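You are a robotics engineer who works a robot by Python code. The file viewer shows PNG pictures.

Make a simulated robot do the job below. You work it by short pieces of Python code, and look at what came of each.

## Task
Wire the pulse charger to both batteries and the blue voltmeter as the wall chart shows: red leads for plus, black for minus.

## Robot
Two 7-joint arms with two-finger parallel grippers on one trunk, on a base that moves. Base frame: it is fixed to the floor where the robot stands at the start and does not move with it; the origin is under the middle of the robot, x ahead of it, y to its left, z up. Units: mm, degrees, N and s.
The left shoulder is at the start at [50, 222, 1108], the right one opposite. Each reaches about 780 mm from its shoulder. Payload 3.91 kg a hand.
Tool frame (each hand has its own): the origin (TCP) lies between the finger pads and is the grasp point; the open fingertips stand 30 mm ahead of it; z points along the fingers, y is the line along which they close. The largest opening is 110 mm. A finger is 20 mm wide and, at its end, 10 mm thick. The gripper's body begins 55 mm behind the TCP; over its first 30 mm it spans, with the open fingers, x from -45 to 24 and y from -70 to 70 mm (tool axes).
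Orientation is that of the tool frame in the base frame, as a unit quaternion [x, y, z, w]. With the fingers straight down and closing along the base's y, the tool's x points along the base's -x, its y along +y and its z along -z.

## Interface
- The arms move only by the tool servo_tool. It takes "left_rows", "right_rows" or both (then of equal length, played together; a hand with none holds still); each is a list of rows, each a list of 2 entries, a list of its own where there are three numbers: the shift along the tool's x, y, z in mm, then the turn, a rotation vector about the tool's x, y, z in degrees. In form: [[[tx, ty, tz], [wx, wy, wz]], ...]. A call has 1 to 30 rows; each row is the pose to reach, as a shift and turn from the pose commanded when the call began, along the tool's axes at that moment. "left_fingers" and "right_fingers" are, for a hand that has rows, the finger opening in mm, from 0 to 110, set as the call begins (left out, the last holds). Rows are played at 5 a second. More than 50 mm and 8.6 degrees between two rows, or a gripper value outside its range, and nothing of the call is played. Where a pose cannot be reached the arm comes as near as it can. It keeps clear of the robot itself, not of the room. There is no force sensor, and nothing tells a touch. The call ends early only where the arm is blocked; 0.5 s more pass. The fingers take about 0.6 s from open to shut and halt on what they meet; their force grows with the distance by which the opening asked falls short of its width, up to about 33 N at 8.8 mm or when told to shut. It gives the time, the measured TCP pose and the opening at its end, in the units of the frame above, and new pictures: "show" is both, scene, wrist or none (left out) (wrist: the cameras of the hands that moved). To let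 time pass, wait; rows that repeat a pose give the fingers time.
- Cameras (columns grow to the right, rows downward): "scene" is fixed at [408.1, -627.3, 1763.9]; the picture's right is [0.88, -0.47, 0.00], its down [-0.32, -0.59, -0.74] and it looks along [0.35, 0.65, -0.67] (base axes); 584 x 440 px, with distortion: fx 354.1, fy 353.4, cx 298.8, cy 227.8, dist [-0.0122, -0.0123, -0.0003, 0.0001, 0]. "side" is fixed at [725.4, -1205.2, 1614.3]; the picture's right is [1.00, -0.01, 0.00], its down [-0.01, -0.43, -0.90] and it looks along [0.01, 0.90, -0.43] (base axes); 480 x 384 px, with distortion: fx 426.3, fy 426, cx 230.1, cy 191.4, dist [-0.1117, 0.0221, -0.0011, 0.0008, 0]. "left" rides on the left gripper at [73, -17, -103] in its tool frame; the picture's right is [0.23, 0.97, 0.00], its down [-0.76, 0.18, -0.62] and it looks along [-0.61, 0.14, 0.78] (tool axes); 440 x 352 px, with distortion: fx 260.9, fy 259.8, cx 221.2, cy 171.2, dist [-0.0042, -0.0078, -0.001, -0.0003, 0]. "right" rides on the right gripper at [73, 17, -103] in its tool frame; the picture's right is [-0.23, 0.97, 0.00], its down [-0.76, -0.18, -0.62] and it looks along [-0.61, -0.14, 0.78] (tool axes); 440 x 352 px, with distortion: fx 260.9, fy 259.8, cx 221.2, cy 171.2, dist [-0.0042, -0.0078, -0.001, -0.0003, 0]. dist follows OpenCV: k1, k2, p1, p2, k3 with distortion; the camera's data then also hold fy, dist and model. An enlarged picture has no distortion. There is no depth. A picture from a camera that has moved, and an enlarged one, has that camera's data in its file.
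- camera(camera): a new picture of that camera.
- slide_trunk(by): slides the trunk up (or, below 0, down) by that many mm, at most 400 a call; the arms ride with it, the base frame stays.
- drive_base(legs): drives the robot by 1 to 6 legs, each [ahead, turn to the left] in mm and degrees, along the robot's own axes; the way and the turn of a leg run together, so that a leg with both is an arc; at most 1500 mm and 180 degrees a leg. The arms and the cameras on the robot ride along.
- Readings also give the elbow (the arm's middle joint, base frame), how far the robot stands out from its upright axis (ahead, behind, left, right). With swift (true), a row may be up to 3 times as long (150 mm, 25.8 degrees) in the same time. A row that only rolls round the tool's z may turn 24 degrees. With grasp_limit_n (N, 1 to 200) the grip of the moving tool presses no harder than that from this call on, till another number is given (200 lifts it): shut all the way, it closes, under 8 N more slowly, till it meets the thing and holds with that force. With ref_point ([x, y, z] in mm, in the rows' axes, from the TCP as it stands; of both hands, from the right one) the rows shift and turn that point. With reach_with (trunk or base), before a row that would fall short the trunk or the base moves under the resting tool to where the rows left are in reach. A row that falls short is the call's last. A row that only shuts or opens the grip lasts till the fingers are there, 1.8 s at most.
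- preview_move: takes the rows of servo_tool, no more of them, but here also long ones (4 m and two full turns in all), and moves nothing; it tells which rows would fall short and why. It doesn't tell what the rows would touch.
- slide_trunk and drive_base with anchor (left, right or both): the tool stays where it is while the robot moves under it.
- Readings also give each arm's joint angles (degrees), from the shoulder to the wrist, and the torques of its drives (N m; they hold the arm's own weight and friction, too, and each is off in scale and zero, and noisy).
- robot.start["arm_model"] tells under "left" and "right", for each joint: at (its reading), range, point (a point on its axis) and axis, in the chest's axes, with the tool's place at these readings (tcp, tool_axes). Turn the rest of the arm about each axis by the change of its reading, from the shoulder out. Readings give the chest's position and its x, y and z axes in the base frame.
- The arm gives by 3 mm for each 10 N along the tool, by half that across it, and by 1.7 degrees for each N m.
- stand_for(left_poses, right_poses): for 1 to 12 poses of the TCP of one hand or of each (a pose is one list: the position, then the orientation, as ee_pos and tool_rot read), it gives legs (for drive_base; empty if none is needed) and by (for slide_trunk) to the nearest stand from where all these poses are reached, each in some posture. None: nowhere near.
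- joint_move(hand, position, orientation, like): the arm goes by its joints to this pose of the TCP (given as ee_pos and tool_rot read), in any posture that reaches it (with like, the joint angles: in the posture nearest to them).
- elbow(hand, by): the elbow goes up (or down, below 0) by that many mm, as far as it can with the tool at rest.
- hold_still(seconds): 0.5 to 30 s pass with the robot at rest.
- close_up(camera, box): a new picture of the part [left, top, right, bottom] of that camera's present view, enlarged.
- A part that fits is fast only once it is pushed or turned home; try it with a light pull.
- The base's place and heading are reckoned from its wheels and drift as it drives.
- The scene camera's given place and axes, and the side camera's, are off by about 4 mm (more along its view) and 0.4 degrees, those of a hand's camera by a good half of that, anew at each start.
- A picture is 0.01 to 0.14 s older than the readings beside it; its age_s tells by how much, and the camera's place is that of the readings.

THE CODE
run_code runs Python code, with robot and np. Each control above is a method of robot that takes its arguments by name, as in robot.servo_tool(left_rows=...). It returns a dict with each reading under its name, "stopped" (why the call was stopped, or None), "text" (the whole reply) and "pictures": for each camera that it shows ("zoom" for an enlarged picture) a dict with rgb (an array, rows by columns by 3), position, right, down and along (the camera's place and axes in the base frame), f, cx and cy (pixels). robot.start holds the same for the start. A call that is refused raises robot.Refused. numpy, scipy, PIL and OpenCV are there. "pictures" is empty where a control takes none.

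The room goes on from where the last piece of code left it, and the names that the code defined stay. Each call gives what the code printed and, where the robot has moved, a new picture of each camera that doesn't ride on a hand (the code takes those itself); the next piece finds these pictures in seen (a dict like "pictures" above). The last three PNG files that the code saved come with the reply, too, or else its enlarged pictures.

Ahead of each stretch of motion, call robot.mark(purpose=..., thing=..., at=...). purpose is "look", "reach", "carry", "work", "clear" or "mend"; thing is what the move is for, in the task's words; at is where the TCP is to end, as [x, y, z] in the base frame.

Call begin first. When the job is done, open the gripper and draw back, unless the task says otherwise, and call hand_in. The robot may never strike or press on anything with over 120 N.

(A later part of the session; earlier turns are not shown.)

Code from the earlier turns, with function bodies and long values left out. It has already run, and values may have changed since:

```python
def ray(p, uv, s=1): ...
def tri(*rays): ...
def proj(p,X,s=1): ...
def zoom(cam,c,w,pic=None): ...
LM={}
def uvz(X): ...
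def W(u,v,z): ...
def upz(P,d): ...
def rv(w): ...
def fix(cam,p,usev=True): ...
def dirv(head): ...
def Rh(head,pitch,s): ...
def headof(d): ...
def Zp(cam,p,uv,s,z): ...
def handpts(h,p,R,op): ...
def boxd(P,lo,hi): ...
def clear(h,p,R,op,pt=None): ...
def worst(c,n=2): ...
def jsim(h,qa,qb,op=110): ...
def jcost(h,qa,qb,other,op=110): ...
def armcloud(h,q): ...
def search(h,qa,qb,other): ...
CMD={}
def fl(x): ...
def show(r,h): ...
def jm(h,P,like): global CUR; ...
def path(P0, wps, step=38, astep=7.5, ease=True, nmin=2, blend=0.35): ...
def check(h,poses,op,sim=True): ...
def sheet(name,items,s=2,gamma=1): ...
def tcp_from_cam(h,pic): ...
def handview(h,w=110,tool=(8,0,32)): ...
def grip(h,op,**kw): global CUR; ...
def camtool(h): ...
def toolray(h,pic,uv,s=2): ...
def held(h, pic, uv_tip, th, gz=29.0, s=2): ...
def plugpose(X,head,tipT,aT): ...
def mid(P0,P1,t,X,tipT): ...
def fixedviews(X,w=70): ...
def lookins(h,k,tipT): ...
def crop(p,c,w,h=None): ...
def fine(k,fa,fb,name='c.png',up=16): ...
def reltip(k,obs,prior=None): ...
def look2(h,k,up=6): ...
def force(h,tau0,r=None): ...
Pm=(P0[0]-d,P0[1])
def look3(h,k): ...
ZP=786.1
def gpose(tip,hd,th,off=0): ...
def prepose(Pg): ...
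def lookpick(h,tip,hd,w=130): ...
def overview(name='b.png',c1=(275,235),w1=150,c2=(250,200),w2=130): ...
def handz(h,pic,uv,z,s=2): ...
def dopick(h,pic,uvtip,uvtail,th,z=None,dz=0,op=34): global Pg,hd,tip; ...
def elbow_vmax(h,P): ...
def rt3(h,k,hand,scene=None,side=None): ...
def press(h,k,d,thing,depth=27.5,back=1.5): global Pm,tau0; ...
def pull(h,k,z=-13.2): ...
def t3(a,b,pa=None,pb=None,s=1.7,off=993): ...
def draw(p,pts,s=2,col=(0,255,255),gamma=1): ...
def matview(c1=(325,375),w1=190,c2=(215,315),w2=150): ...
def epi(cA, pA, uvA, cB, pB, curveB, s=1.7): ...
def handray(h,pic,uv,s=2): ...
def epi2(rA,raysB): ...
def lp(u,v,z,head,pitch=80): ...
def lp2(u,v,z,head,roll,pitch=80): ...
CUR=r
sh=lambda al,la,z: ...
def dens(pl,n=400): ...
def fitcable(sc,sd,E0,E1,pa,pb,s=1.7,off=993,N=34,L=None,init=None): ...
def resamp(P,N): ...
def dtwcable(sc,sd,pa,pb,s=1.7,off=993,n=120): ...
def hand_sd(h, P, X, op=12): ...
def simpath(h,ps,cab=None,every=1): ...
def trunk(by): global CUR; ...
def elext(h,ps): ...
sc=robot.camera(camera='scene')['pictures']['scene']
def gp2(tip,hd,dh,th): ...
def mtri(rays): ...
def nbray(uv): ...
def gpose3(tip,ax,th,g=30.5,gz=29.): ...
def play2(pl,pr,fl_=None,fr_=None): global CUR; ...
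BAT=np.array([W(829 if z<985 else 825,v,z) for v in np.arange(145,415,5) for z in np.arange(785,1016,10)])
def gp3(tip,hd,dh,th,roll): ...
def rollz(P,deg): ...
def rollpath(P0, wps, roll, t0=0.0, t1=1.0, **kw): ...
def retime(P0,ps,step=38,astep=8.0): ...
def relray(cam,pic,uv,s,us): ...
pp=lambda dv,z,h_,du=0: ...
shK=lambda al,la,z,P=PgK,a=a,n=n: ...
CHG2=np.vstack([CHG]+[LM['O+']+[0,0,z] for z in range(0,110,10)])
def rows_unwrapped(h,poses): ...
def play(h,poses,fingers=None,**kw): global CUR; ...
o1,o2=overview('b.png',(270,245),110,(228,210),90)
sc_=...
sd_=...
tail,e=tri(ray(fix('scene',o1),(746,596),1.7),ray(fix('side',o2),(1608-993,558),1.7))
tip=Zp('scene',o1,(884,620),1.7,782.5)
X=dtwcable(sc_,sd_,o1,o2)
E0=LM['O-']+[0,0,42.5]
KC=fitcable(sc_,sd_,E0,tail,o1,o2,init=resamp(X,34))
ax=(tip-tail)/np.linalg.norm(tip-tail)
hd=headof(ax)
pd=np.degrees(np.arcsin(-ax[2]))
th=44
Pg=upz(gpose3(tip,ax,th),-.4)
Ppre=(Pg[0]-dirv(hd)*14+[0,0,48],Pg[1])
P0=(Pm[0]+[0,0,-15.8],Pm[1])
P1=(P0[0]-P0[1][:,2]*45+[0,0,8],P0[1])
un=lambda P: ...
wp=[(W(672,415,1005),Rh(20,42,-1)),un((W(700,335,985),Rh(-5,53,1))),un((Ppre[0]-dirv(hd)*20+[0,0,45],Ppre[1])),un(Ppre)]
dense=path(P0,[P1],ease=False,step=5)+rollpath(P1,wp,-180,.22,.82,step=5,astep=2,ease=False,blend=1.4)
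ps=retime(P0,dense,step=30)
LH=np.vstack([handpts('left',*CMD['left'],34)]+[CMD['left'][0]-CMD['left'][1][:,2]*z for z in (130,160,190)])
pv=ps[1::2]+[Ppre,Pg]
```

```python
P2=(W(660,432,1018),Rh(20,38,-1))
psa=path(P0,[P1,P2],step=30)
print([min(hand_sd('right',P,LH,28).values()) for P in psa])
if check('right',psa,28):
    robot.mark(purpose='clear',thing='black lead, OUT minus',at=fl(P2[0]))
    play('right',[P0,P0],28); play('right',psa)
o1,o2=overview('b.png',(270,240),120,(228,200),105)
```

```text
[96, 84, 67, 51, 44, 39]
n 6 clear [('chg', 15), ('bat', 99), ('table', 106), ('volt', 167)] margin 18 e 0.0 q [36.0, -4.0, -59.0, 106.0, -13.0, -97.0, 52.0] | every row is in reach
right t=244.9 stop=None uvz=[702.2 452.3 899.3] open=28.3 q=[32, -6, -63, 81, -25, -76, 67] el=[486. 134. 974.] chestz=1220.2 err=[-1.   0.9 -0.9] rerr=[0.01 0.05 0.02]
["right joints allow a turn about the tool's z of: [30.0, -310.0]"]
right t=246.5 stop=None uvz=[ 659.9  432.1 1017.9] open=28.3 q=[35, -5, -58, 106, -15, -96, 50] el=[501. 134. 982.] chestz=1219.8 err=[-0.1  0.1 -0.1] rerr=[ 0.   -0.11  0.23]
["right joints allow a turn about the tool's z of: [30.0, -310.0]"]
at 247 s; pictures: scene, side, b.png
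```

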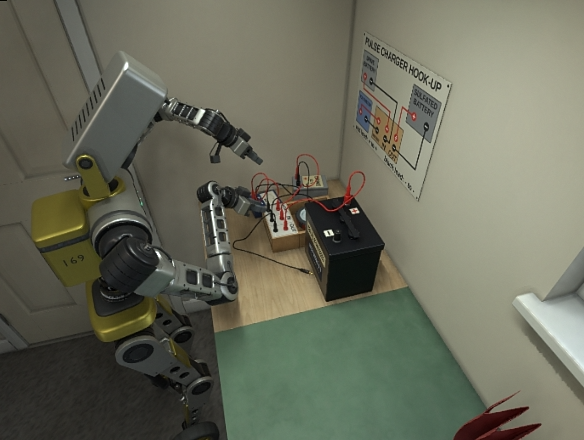

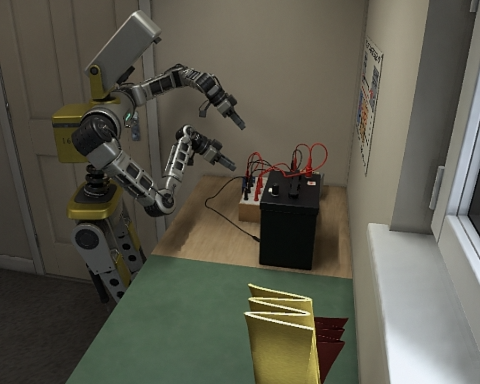

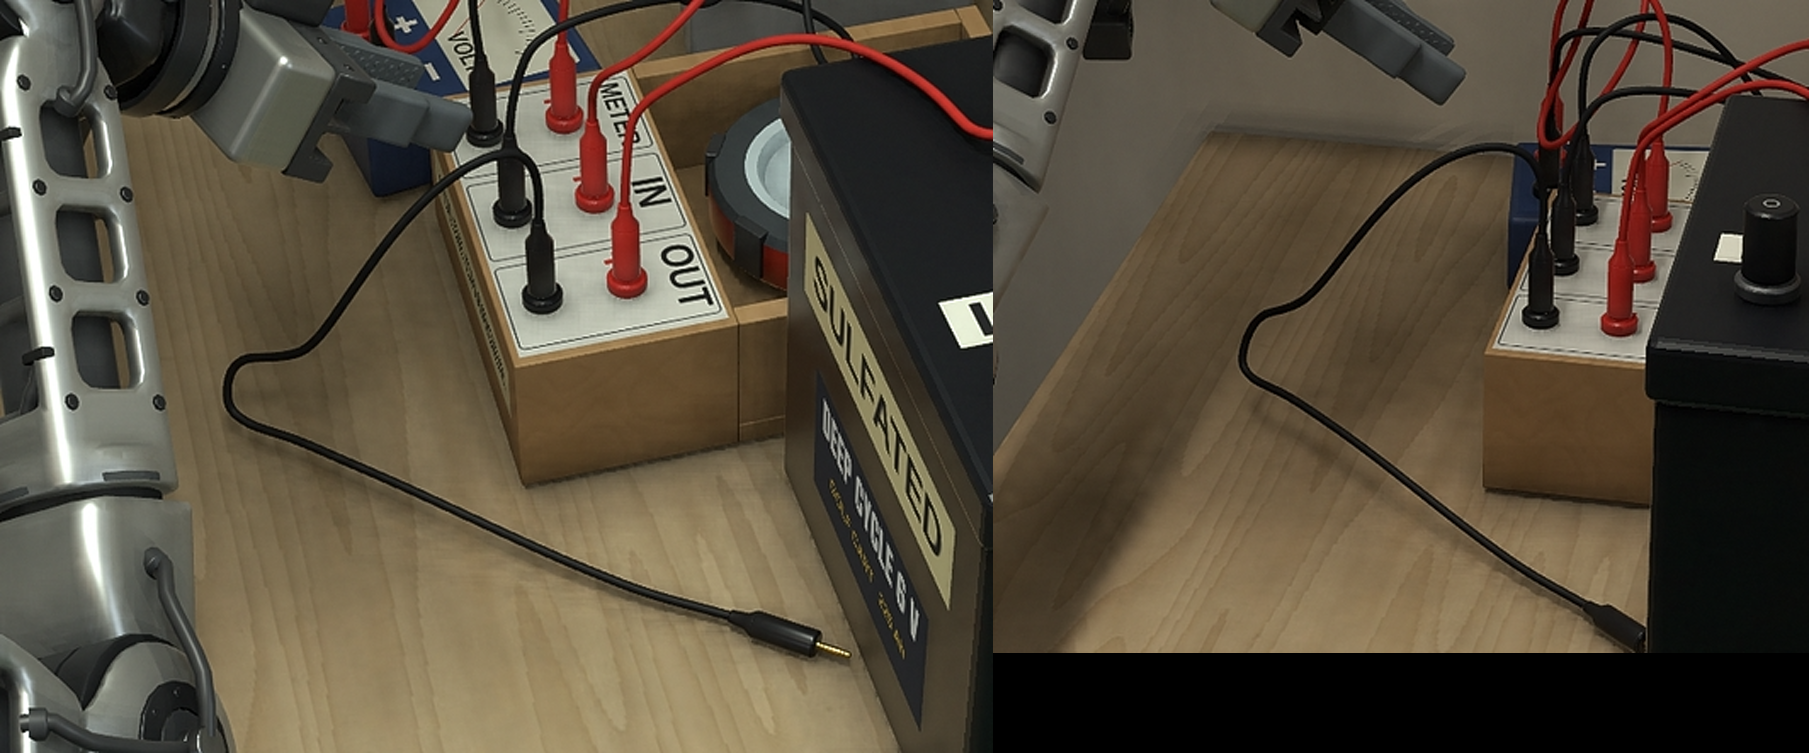

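```python
sc_=[(540,226),(538,180),(515,152),(470,165),(420,205),(380,255),(340,315),(305,350),(260,358),(232,375),(230,405),(260,428),(330,455),(420,495),(520,540),(620,583),(730,615)]
sd_=[(1541,233),(1541,185),(1525,153),(1480,147),(1430,172),(1380,215),(1335,270),(1300,302),(1265,313),(1245,335),(1245,365),(1275,390),(1330,427),(1400,478),(1470,530),(1530,573),(1588,606)]
tail,e=tri(ray(fix('scene',o1),(730,615),1.7),ray(fix('side',o2),(1588-993,606),1.7)); tip=Zp('scene',o1,(851,656),1.7,ZP); print(uvz(tail),e,uvz(tip),np.linalg.norm(tip-tail))
X=dtwcable(sc_,sd_,o1,o2); X[0]=E0; X[-1]=tail
KC=fitcable(sc_,sd_,E0,tail,o1,o2,init=resamp(X,34)); print(np.array([uvz(p) for p in KC[::2]]).round().astype(int).tolist())
tail=Zp('scene',o1,(730,615),1.7,ZP); hd=headof(tip-tail); ax=dirv(hd); print(hd)
for t_ in (48,52,56):
    P=gpose3(tip,ax,t_); print(t_,hand_sd('right',P,BAT,28),'chg',min(hand_sd('right',P,CHG2,28).values()),'cab',hand_sd('right',P,KC[:-2],28))
th=54
Pg=upz(gpose3(tip,ax,th),-.4); Ppre=(Pg[0]-dirv(hd)*14+[0,0,48],Pg[1]); P0=CMD['right']
wp=[un((W(700,335,990),Rh(-5,50,1))),un((Ppre[0]-dirv(hd)*20+[0,0,45],Ppre[1])),un(Ppre)]
ps=retime(P0,rollpath(P0,wp,-180,.03,.8,step=5,astep=2,ease=False,blend=1.4),step=30); print(len(ps))
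simpath('right',ps+[Pg],KC[3:-2],2)
print('left',[min(hand_sd('right',P,LH,28).values()) for P in ps[::2]]); print('chg',[min(hand_sd('right',P,CHG2,28).values()) for P in ps[::2]]); print('bat',[min(hand_sd('right',P,BAT,28).values()) for P in ps[::2]])
print(robot.preview_move(right_rows=rows_unwrapped('right',ps+[Pg]))['text'])
```

```text
[777.   315.75 786.36] [0.4, 0.4] [821.63 278.72 786.1 ] 57.997604876126864
cost 38.28613763256558 len 541.4848158100402
[[727, 457, 912], [723, 459, 943], [697, 451, 956], [670, 440, 944], [648, 433, 921], [630, 433, 895], [610, 442, 872], [587, 455, 854], [576, 464, 827], [590, 470, 800], [617, 466, 784], [642, 447, 779], [662, 423, 783], [681, 398, 788], [701, 373, 791], [724, 351, 791], [749, 332, 789], [777, 316, 786]]
-39.44053157354072
48 {'fing': 8, 'body': 14, 'mot': 44, 'cam': 34, 'brk': 60, 'wr': 43} chg 4 cab {'fing': 31, 'body': 40, 'mot': 31, 'cam': 121, 'brk': 85, 'wr': -9}
52 {'fing': 8, 'body': 11, 'mot': 39, 'cam': 25, 'brk': 51, 'wr': 36} chg 10 cab {'fing': 34, 'body': 46, 'mot': 38, 'cam': 131, 'brk': 95, 'wr': -3}
56 {'fing': 8, 'body': 7, 'mot': 34, 'cam': 17, 'brk': 42, 'wr': 29} chg 16 cab {'fing': 37, 'body': 51, 'mot': 44, 'cam': 141, 'brk': 105, 'wr': 10}
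22
0 [35, -5, -58, 106, -14, -99, 49] 0.0 tip [684, 424, 965] el [504, 132, 984] 336 [('fing', 36), ('body', 110)] [('chg', 119), ('bat', 124)]
2 [39, -1, -59, 106, -9, -104, 37] 0.0 tip [694, 391, 959] el [523, 118, 994] 338 [('fing', 40), ('body', 100)] [('chg', 108), ('bat', 113)]
4 [42, 2, -61, 106, -4, -107, 25] 0.0 tip [703, 365, 956] el [540, 105, 1005] 341 [('fing', 53), ('body', 92)] [('chg', 105), ('bat', 105)]
6 [46, 5, -63, 106, 2, -109, 14] 0.0 tip [712, 342, 955] el [558, 92, 1020] 342 [('fing', 68), ('body', 85)] [('bat', 99), ('chg', 108)]
8 [51, 9, -67, 105, 10, -110, 4] 0.0 tip [721, 322, 954] el [576, 79, 1039] 344 [('fing', 86), ('body', 86)] [('bat', 93), ('chg', 109)]
10 [57, 11, -73, 102, 18, -110, -5] 0.0 tip [732, 307, 949] el [594, 71, 1065] 346 [('mot', 86), ('body', 91)] [('bat', 85), ('chg', 109)]
12 [64, 12, -81, 97, 27, -107, -13] 0.0 tip [746, 303, 939] el [610, 74, 1093] 347 [('mot', 76), ('body', 92)] [('bat', 75), ('chg', 105)]
14 [70, 10, -89, 91, 35, -103, -24] 0.0 tip [760, 301, 927] el [619, 84, 1119] 347 [('mot', 63), ('body', 81)] [('bat', 63), ('chg', 98)]
16 [74, 7, -96, 83, 43, -99, -37] 0.0 tip [775, 301, 911] el [623, 101, 1137] 345 [('mot', 48), ('wr', 52)] [('bat', 51), ('chg', 87)]
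18 [76, 3, -101, 71, 49, -95, -53] 0.0 tip [792, 301, 886] el [619, 123, 1142] 338 [('wr', 28), ('mot', 35)] [('bat', 35), ('chg', 69)]
20 [71, 1, -103, 61, 48, -89, -57] 0.0 tip [809, 290, 843] el [610, 132, 1121] 323 [('wr', 17), ('mot', 48)] [('bat', 14), ('chg', 27)]
22 [65, -2, -104, 48, 44, -80, -60] 0.0 tip [822, 279, 787] el [592, 144, 1090] 299 [('wr', 5), ('fing', 35)] [('table', 0), ('bat', 1)]
left [41, 48, 56, 65, 69, 59, 53, 52, 50, 69, 95]
chg [84, 83, 88, 100, 111, 112, 108, 78, 51, 39, 35]
bat [123, 112, 103, 95, 89, 81, 74, 63, 52, 38, 21]
every row is in reach
at 248 s; pictures: scene, side
```

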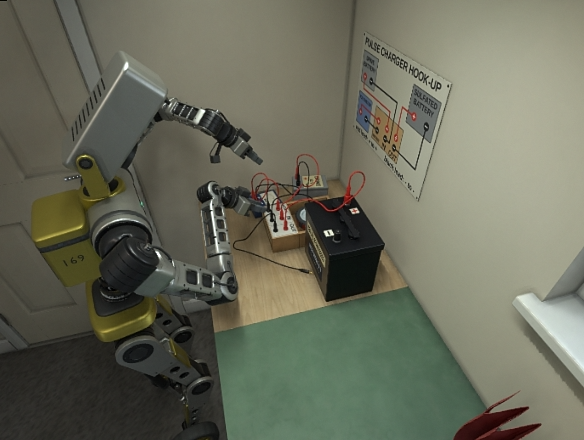

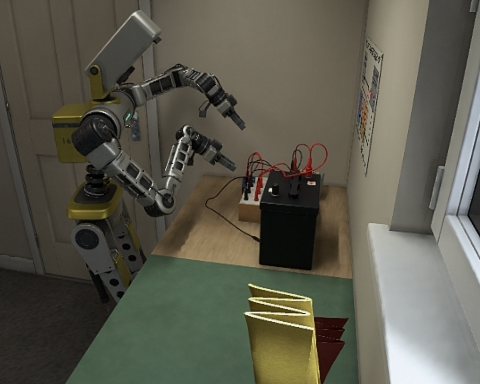

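```python
for t_ in (48,52):
    for dh in (8,14,20):
        P=gp2(tip,hd,dh,t_); print(t_,dh,hand_sd('right',P,BAT,28),'chg',min(hand_sd('right',P,CHG2,28).values()),'cab',min(hand_sd('right',P,KC[:-3],28).values()))
th=50
Pg=upz(gp2(tip,hd,14,th),-.2); Ppre=(Pg[0]-dirv(hd+14)*14+[0,0,48],Pg[1])
wp=[un((W(700,335,990),Rh(0,48,1))),un((Ppre[0]-dirv(hd+14)*20+[0,0,45],Ppre[1])),un(Ppre)]
ps=retime(P0,rollpath(P0,wp,-180,.03,.8,step=5,astep=2,ease=False,blend=1.4),step=30); print(len(ps))
simpath('right',ps+[Pg],KC[3:-2],3)
print('left',[min(hand_sd('right',P,LH,28).values()) for P in ps[::2]]); print('chg',[min(hand_sd('right',P,CHG2,28).values()) for P in ps[::2]]); print('bat',[min(hand_sd('right',P,BAT,28).values()) for P in ps[::2]])
print(robot.preview_move(right_rows=rows_unwrapped('right',ps+[Pg]))['text'])
```

```text
48 8 {'fing': 10, 'body': 25, 'mot': 50, 'cam': 34, 'brk': 61, 'wr': 52} chg 9 cab 0
48 14 {'fing': 12, 'body': 34, 'mot': 55, 'cam': 34, 'brk': 62, 'wr': 59} chg 15 cab 15
48 20 {'fing': 14, 'body': 42, 'mot': 60, 'cam': 35, 'brk': 63, 'wr': 65} chg 23 cab 31
52 8 {'fing': 10, 'body': 21, 'mot': 45, 'cam': 25, 'brk': 51, 'wr': 44} chg 15 cab 9
52 14 {'fing': 12, 'body': 29, 'mot': 50, 'cam': 24, 'brk': 52, 'wr': 51} chg 20 cab 21
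52 20 {'fing': 14, 'body': 37, 'mot': 54, 'cam': 24, 'brk': 52, 'wr': 57} chg 26 cab 37
23
0 [35, -4, -58, 106, -14, -98, 48] 0.0 tip [684, 425, 965] el [505, 130, 984] 336 [('fing', 36), ('body', 110)] [('chg', 119), ('bat', 124)]
3 [40, 2, -60, 107, -7, -104, 31] 0.0 tip [699, 380, 958] el [533, 106, 999] 339 [('fing', 47), ('body', 96)] [('chg', 105), ('bat', 109)]
6 [46, 7, -64, 108, 2, -106, 14] 0.0 tip [713, 346, 956] el [559, 84, 1019] 342 [('fing', 65), ('body', 88)] [('bat', 99), ('chg', 108)]
9 [53, 12, -70, 107, 12, -107, -1] 0.0 tip [727, 319, 954] el [585, 64, 1049] 344 [('fing', 91), ('body', 92)] [('bat', 91), ('chg', 109)]
12 [62, 15, -81, 103, 22, -104, -15] 0.0 tip [746, 305, 944] el [607, 57, 1087] 347 [('mot', 86), ('body', 100)] [('bat', 78), ('chg', 108)]
15 [70, 14, -92, 96, 31, -99, -31] 0.0 tip [764, 303, 927] el [621, 67, 1120] 348 [('mot', 64), ('body', 77)] [('bat', 64), ('chg', 97)]
18 [75, 10, -101, 87, 39, -94, -50] 0.0 tip [784, 302, 901] el [625, 87, 1139] 346 [('body', 43), ('wr', 46)] [('bat', 49), ('chg', 84)]
21 [71, 7, -105, 73, 39, -87, -60] 0.0 tip [810, 293, 845] el [616, 102, 1119] 333 [('wr', 30), ('body', 53)] [('bat', 25), ('chg', 27)]
23 [65, 4, -106, 61, 35, -78, -63] 0.0 tip [826, 285, 789] el [600, 113, 1087] 313 [('wr', 19), ('fing', 32)] [('table', 0), ('bat', 9)]
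left [43, 52, 64, 76, 82, 78, 68, 69, 82, 73, 96, 124]
chg [84, 83, 88, 98, 109, 113, 112, 94, 73, 65, 50, 30]
bat [123, 112, 103, 96, 90, 84, 76, 69, 61, 51, 35, 25]
every row is in reach
at 248 s; pictures: scene, side
```

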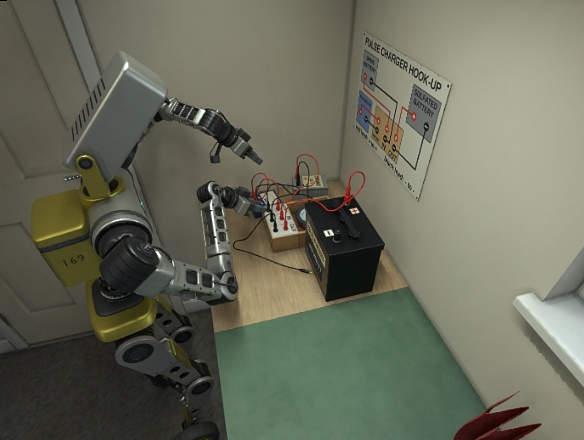

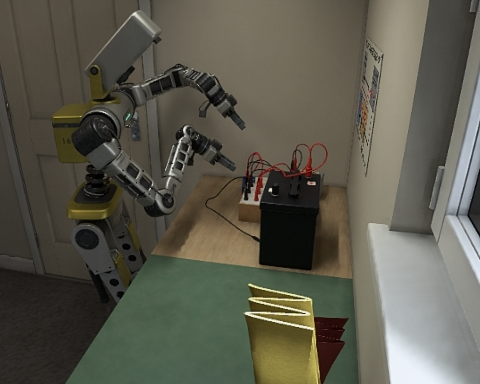

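```python
robot.mark(purpose='reach',thing='black lead, other end, for SULFATED battery minus',at=fl(Pg[0]))
play('right',ps,28)
a1=lookpick('right',tip,hd)
o1,o2=overview('b.png',(285,245),110,(240,205),100)
```

```text
right t=252.9 stop=None uvz=[767.4 312.1 855. ] open=28.3 q=[61, 8, -91, 72, 26, -90, -69] el=[ 597.   89. 1077.] chestz=1219.9 err=[-1.2 -0.1 -1.1] rerr=[ 0.09 -0.24  0.05]
["right joints allow a turn about the tool's z of: [270.0, -120.0]"]
at 253 s; pictures: scene, side, a.png, b.png
```

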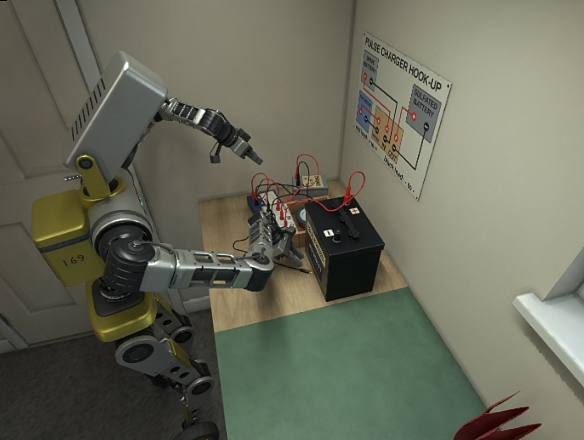

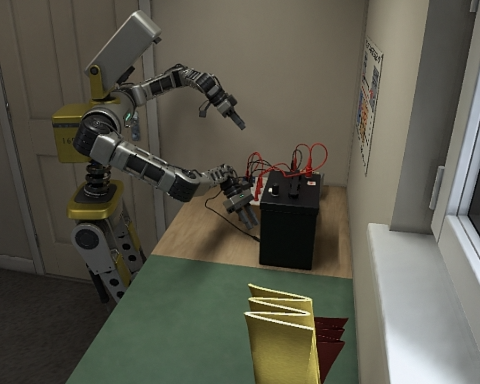

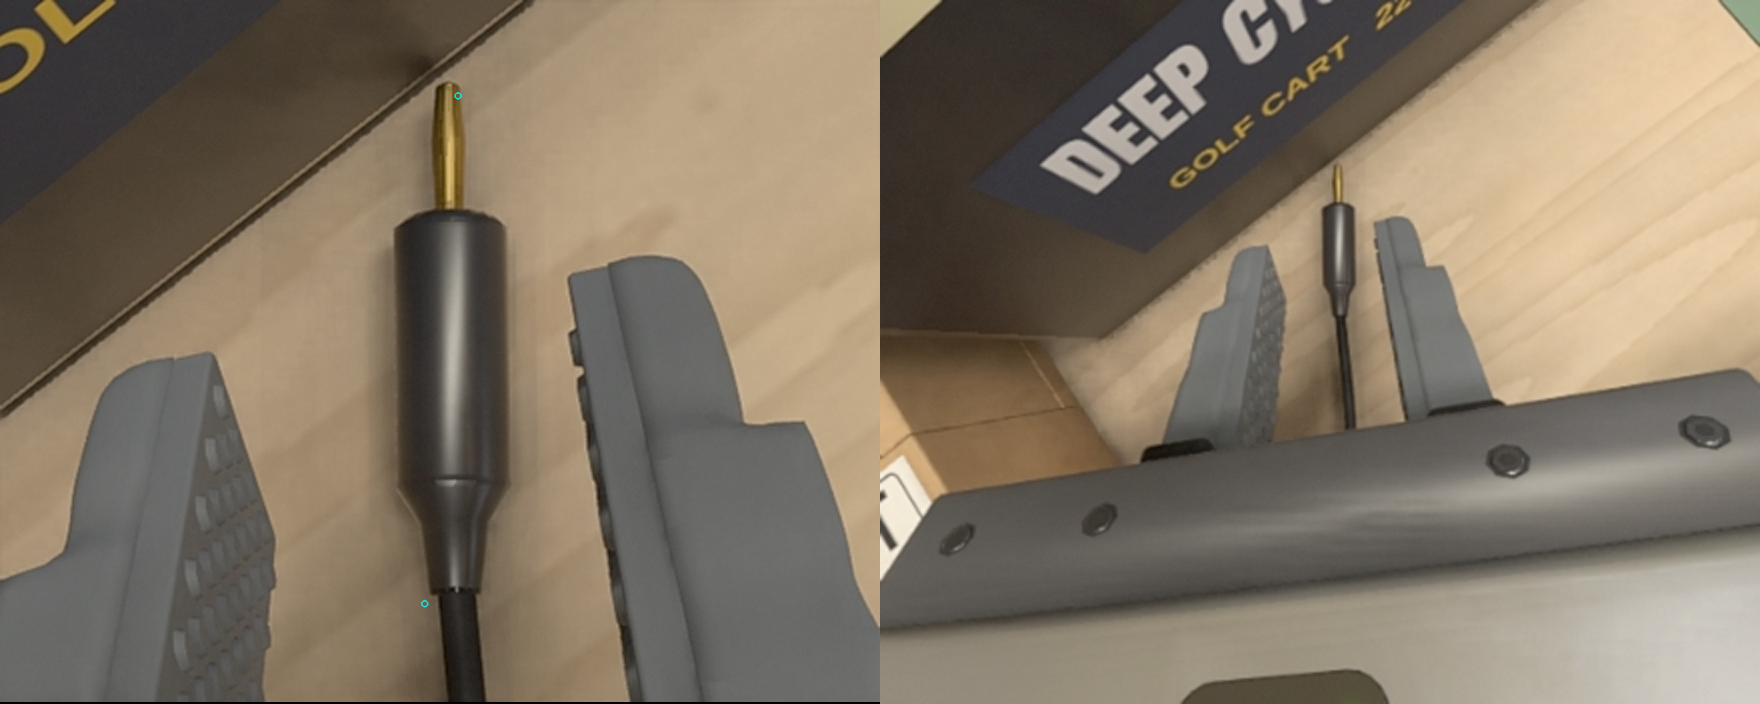

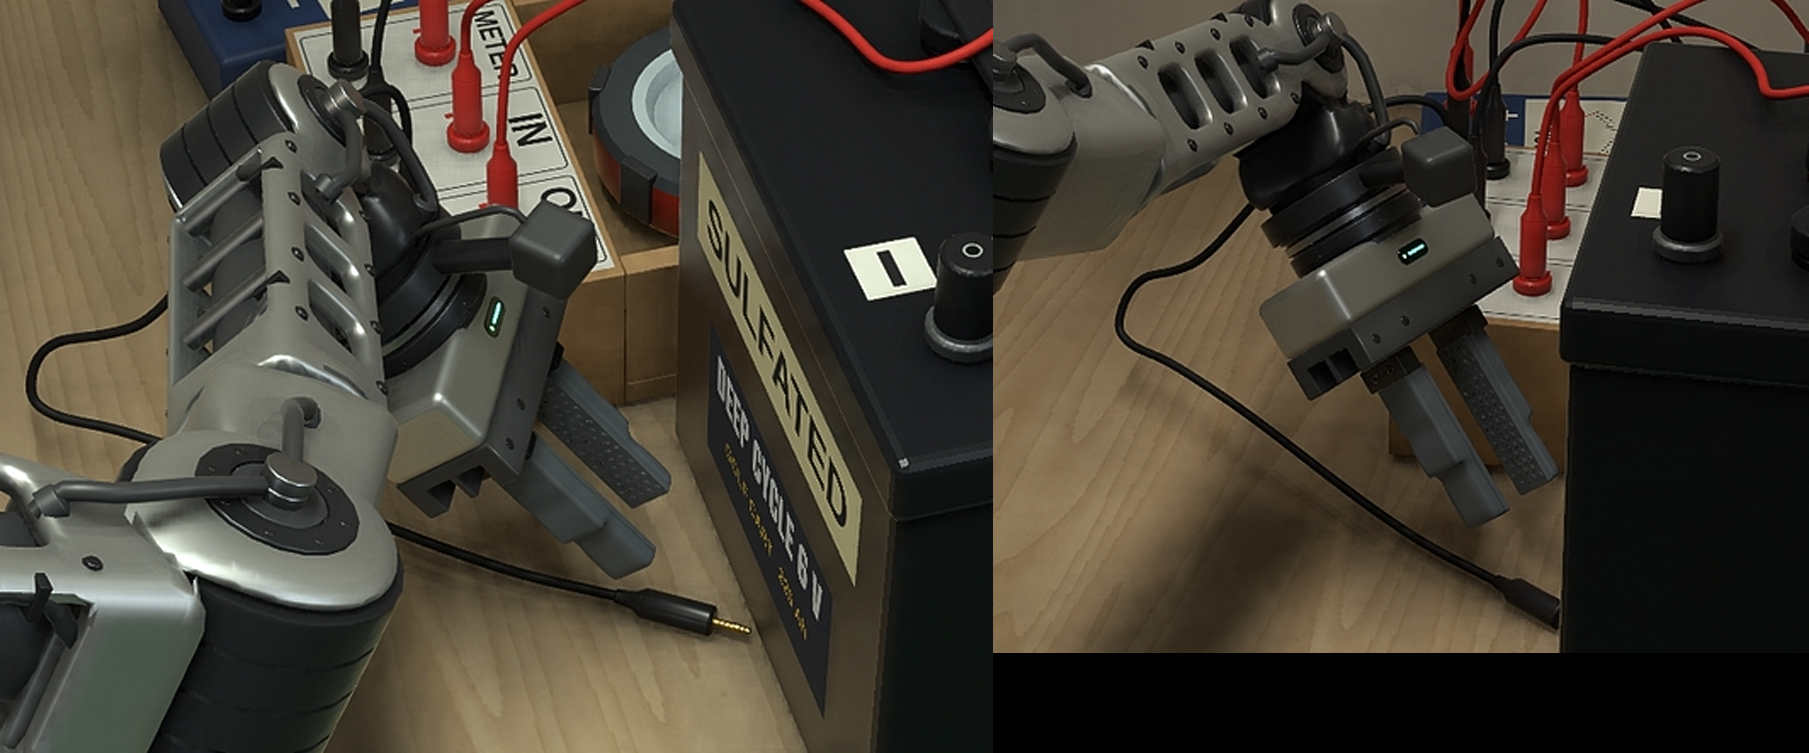

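```python
hh=hd+14
tip=handz('right',a1,(447,85),ZP); tail=handz('right',a1,(456,591),ZP); hd=headof(tip-tail); print(uvz(tip),hd,np.linalg.norm(tip-tail))
print('battery foot',[uvz(handz('right',a1,uv,779.5)).round(1) for uv in ((20,400),(300,185),(520,8))])
Pg=upz(gp2(tip,hd,hh-hd,th),.4); Pg=(Pg[0]-dirv(hh+90)*1.,Pg[1]); print(hand_sd('right',Pg,BAT,28))
ps=path(CMD['right'],[(Pg[0]-dirv(hh)*2+[0,0,14],Pg[1]),Pg],step=18)
if check('right',ps,28) and play('right',ps):
    grip('right',0); a3=handview('right',120); z1=zoom('scene',proj(fix('scene',sc),tip-dirv(hd)*25),50); sheet('a.png',[('right',a3,[]),('scene',z1,[])],s=1.6,gamma=.7)
```

```text
[823.87 279.84 786.1 ] -34.687329184627565 57.12733704198558
battery foot [array([827.6, 341.9, 779.5]), array([827.5, 299.7, 779.5]), array([828.2, 267.2, 779.5])]
{'fing': 12, 'body': 31, 'mot': 52, 'cam': 29, 'brk': 57, 'wr': 55}
n 5 clear [('table', 0), ('bat', 5), ('chg', 16), ('S-', 80)] margin 26 e 0.0 q [57.0, 5.0, -92.0, 61.0, 23.0, -82.0, -69.0] | every row is in reach
right t=254.2 stop=None uvz=[781.2 305.2 809.1] open=28.4 q=[58, 6, -93, 62, 23, -82, -69] el=[ 590.  100. 1059.] chestz=1220.0 err=[-0.3  0.9  0.4] rerr=[ 0.08 -0.35  0.06]
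["right joints allow a turn about the tool's z of: [270.0, -120.0]"]
right t=254.8 stop=None uvz=[781.2 305.3 809.1] open=11.3 q=[58, 6, -92, 62, 24, -82, -69] el=[ 590.  100. 1059.] chestz=1219.9 err=[-0.3  1.   0.4] rerr=[0.03 0.13 0.01]
["right joints allow a turn about the tool's z of: [270.0, -120.0]"]
at 255 s; pictures: scene, side, a.png
```

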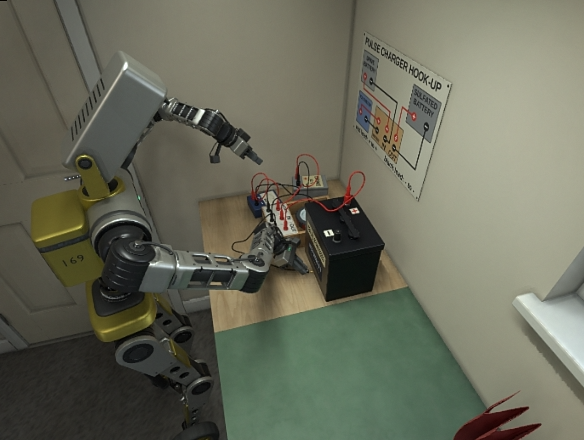

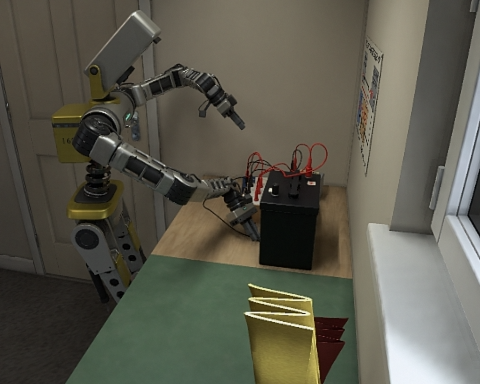

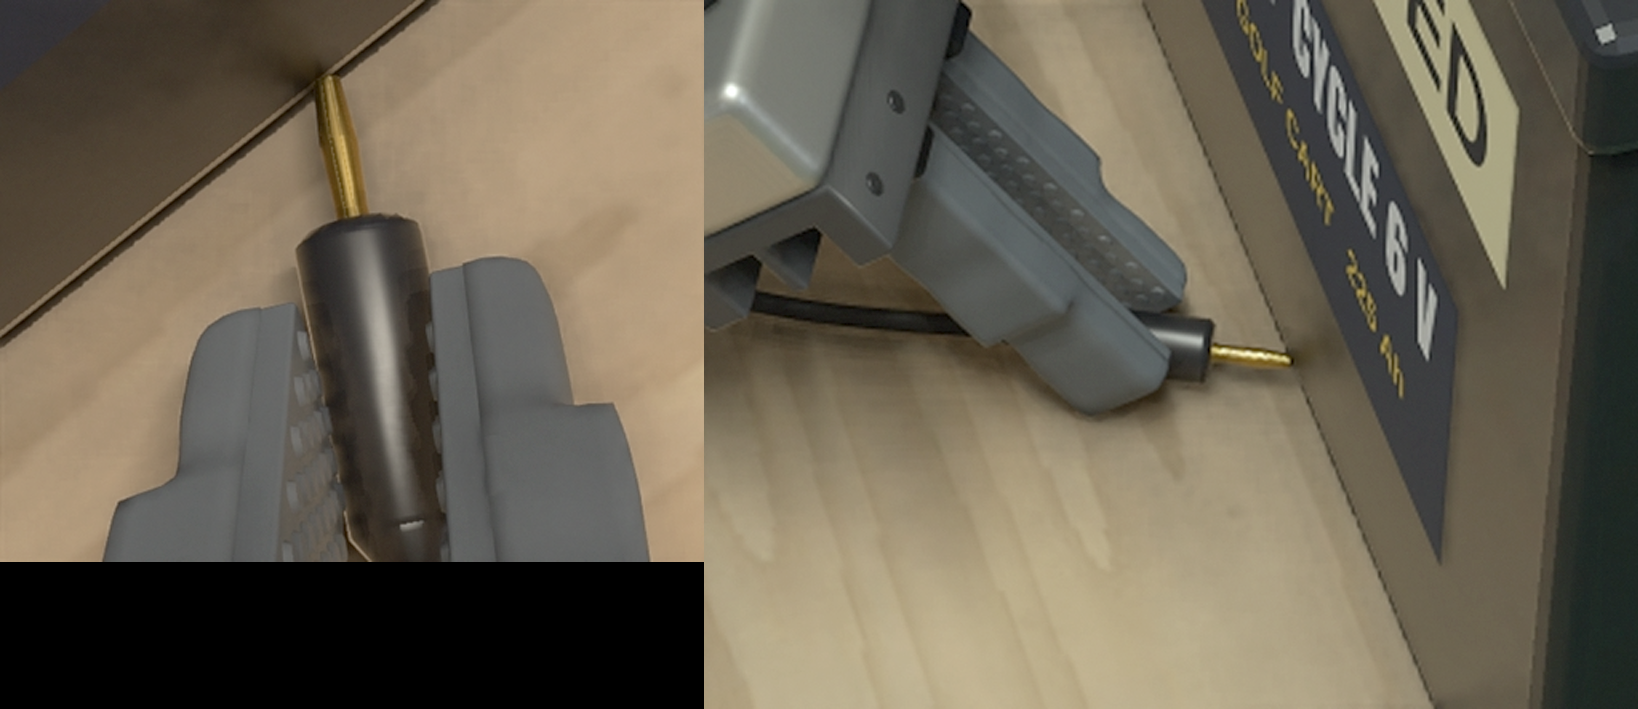

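```python
tipT,aT=held('right',a3,(410,98),th,gz=29.7); print(tipT)
P0=CMD['right']; H_=20
Ph=plugpose(LM['S-']+[0,0,12],H_,tipT,aT); un=lambda P:rollz(P,-180)
wp=[(P0[0]+W(-26,6,40),P0[1]),(W(725,312,950),Rh(-12,48,1)),un(plugpose(W(760,275,1055),8,tipT,aT)),un(plugpose(W(825,225,1084),H_,tipT,aT)),un(Ph)]
ps=retime(P0,rollpath(P0,wp,180,.1,.78,step=5,astep=2,ease=False,blend=1.),step=30); print(len(ps),np.abs(ps[-1][1]-Ph[1]).max())
simpath('right',ps,BAT,2)
print('left',[min(hand_sd('right',P,LH,12).values()) for P in ps[::2]]); print('chg',[min(hand_sd('right',P,CHG2,12).values()) for P in ps[::2]])
print('span',[int(np.linalg.norm(P[0]+P[1]@(tipT-aT*57.5)-E0)) for P in ps[::2]])
print(robot.preview_move(right_rows=rows_unwrapped('right',ps[1::2]+[Ph,upz(Ph,-42)]))['text'])
```

```text
[23.17 -0.26 49.14]
26 3.3306690738754696e-16
0 [58, 7, -92, 66, 24, -85, -69] 0.0 tip [817, 285, 800] el [589, 96, 1062] 321 [('fing', 24), ('cam', 38)] [('table', 13), ('bat', 18)]
2 [60, 10, -90, 80, 24, -94, -60] 0.0 tip [793, 288, 847] el [597, 78, 1072] 339 [('fing', 46), ('body', 61)] [('chg', 40), ('bat', 40)]
4 [60, 13, -86, 89, 22, -99, -45] 0.0 tip [781, 286, 881] el [601, 63, 1076] 345 [('fing', 55), ('body', 65)] [('bat', 49), ('chg', 83)]
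6 [61, 15, -83, 96, 21, -102, -31] 0.0 tip [769, 284, 907] el [603, 54, 1079] 347 [('fing', 63), ('body', 73)] [('bat', 58), ('chg', 106)]
8 [61, 17, -81, 101, 21, -104, -16] 0.0 tip [762, 281, 930] el [605, 45, 1084] 348 [('fing', 68), ('body', 88)] [('bat', 63), ('chg', 122)]
10 [62, 19, -79, 106, 21, -105, -3] 0.0 tip [761, 276, 951] el [608, 33, 1090] 347 [('fing', 63), ('body', 99)] [('bat', 61), ('S-', 119)]
12 [63, 22, -76, 110, 21, -105, 11] 0.0 tip [760, 272, 971] el [610, 22, 1096] 347 [('fing', 59), ('body', 117)] [('bat', 58), ('S-', 114)]
14 [64, 24, -74, 113, 22, -105, 25] 0.0 tip [759, 270, 992] el [612, 11, 1104] 347 [('fing', 58), ('body', 135)] [('bat', 55), ('S-', 109)]
16 [66, 26, -71, 116, 24, -105, 39] 0.0 tip [760, 269, 1015] el [614, -1, 1113] 347 [('fing', 68), ('body', 150)] [('bat', 54), ('S-', 105)]
18 [68, 29, -68, 119, 27, -104, 52] 0.0 tip [761, 269, 1041] el [616, -13, 1125] 347 [('fing', 84), ('body', 164)] [('bat', 63), ('S-', 100)]
20 [68, 34, -63, 120, 31, -98, 63] 0.0 tip [779, 259, 1063] el [611, -42, 1134] 347 [('fing', 86), ('body', 160)] [('bat', 61), ('S-', 81)]
22 [69, 44, -58, 116, 40, -84, 56] 0.0 tip [818, 230, 1081] el [596, -86, 1149] 337 [('fing', 88), ('body', 144)] [('S-', 52), ('bat', 58)]
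24 [69, 48, -58, 109, 44, -75, 48] 0.0 tip [858, 201, 1073] el [586, -105, 1152] 318 [('fing', 83), ('body', 127)] [('S-', 33), ('bat', 50)]
25 [69, 48, -58, 108, 44, -74, 47] 0.0 tip [865, 197, 1071] el [585, -107, 1153] 314 [('fing', 83), ('body', 123)] [('S-', 31), ('bat', 48)]
left [146, 113, 103, 92, 83, 86, 107, 110, 113, 119, 147, 199, 240]
chg [22, 49, 74, 89, 117, 140, 150, 155, 168, 188, 214, 254, 276]
span [189, 155, 137, 130, 134, 148, 169, 193, 221, 252, 289, 333, 361]
every row is in reach
at 255 s; pictures: scene, side
```

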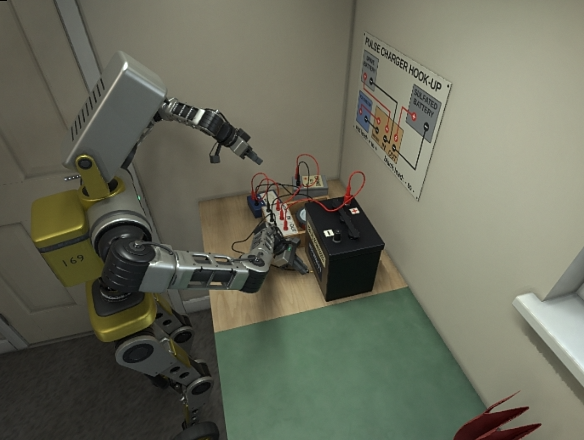

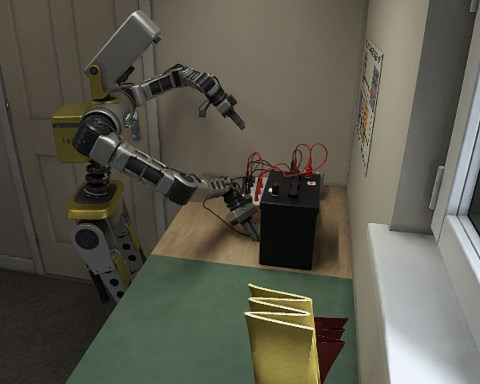

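```python
robot.mark(purpose='carry',thing='black lead to SULFATED battery minus',at=fl(Ph[0]))
play('right',ps[:21])
o1,o2=overview('b.png',(285,220),150,(240,175),130)
```

```text
right t=259.5 stop=None uvz=[ 756.5  257.  1111.5] open=11.3 q=[44, 15, -34, 120, 8, -108, 34] el=[ 561.   37. 1022.] chestz=1220.0 err=[ 0.7  0.1 -0.9] rerr=[0.11 0.23 0.11]
["right joints allow a turn about the tool's z of: [120.0, -280.0]"]
at 260 s; pictures: scene, side, b.png
```

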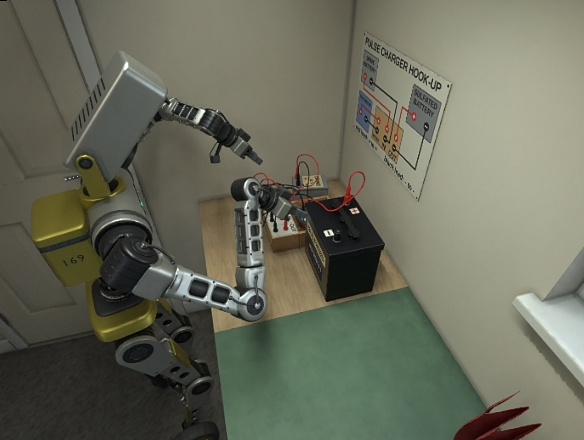

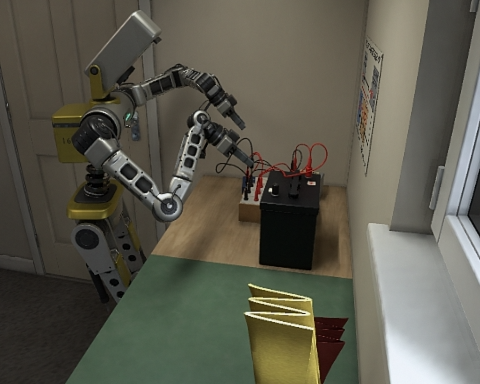

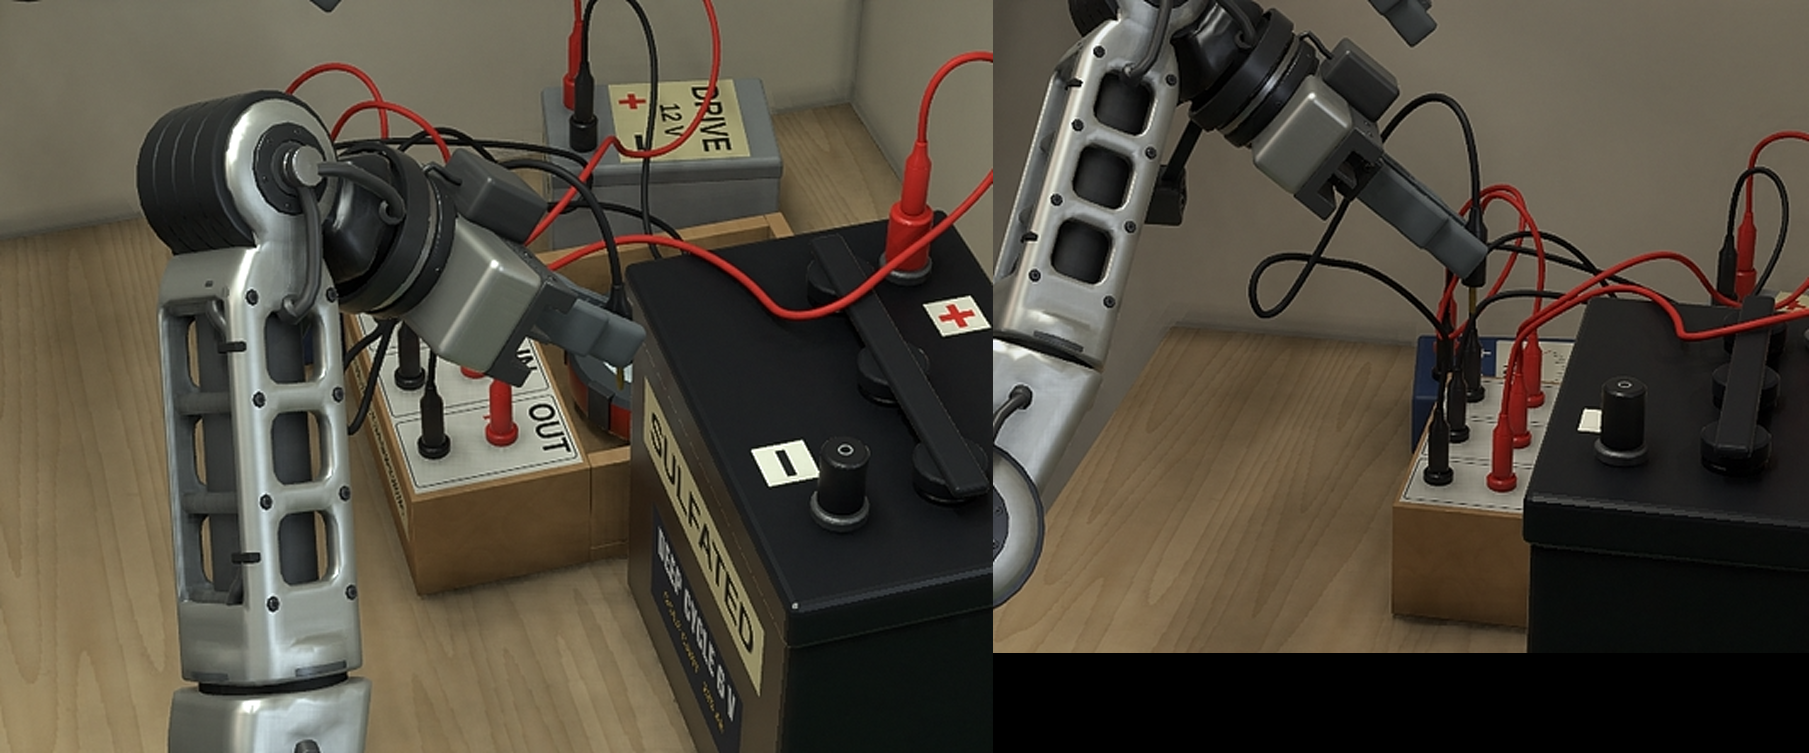

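```python
H_=55
Ph=plugpose(LM['S-']+[0,0,12],H_,tipT,aT)
ps=path(CMD['right'],[plugpose(W(818,230,1082),40,tipT,aT),Ph],step=24); simpath('right',ps,BAT,2)
tq=np.array(CUR['right_joint torques'])
if check('right',ps+[upz(Ph,-15)],12): play('right',ps)
hz,ca,cb=look2('right','S-',10)
o1,o2=overview('b.png',(305,220),130,(255,180),110)
```

```text
0 [44, 18, -32, 120, 13, -105, 32] 0.0 tip [785, 255, 1066] el [567, 23, 1027] 347 [('fing', 84), ('body', 154)] [('bat', 58), ('S-', 76)]
2 [45, 26, -25, 117, 33, -94, 21] 0.0 tip [806, 239, 1076] el [568, -23, 1041] 332 [('fing', 85), ('body', 137)] [('bat', 55), ('S-', 56)]
4 [46, 33, -20, 108, 52, -84, 5] 0.0 tip [834, 219, 1078] el [567, -57, 1058] 298 [('fing', 85), ('body', 130)] [('S-', 39), ('bat', 55)]
6 [48, 36, -19, 96, 64, -80, -11] 0.0 tip [860, 200, 1072] el [571, -69, 1072] 262 [('fing', 81), ('body', 123)] [('S-', 32), ('bat', 49)]
7 [49, 37, -20, 94, 66, -80, -14] 0.0 tip [865, 197, 1071] el [572, -71, 1075] 255 [('fing', 81), ('body', 122)] [('S-', 31), ('bat', 48)]
n 9 clear [('S-', 16), ('bat', 33), ('table', 188), ('back', 225)] margin 9 e 0.0 q [47.0, 37.0, -20.0, 94.0, 66.0, -77.0, -15.0] | every row is in reach
right t=262.1 stop=None uvz=[ 852.   179.  1120.7] open=11.3 q=[46, 29, -10, 94, 59, -87, -18] el=[ 572.  -38. 1054.] chestz=1220.0 err=[0.2 1.  0.1] rerr=[ 0.15  0.04 -0.31]
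["right joints allow a turn about the tool's z of: [240.0, -160.0]"]
torques [11.54, 2.56, 2.52, 4.75, 0.22, 0.86, -0.04]
at 263 s; pictures: scene, side, a.png, b.png
```

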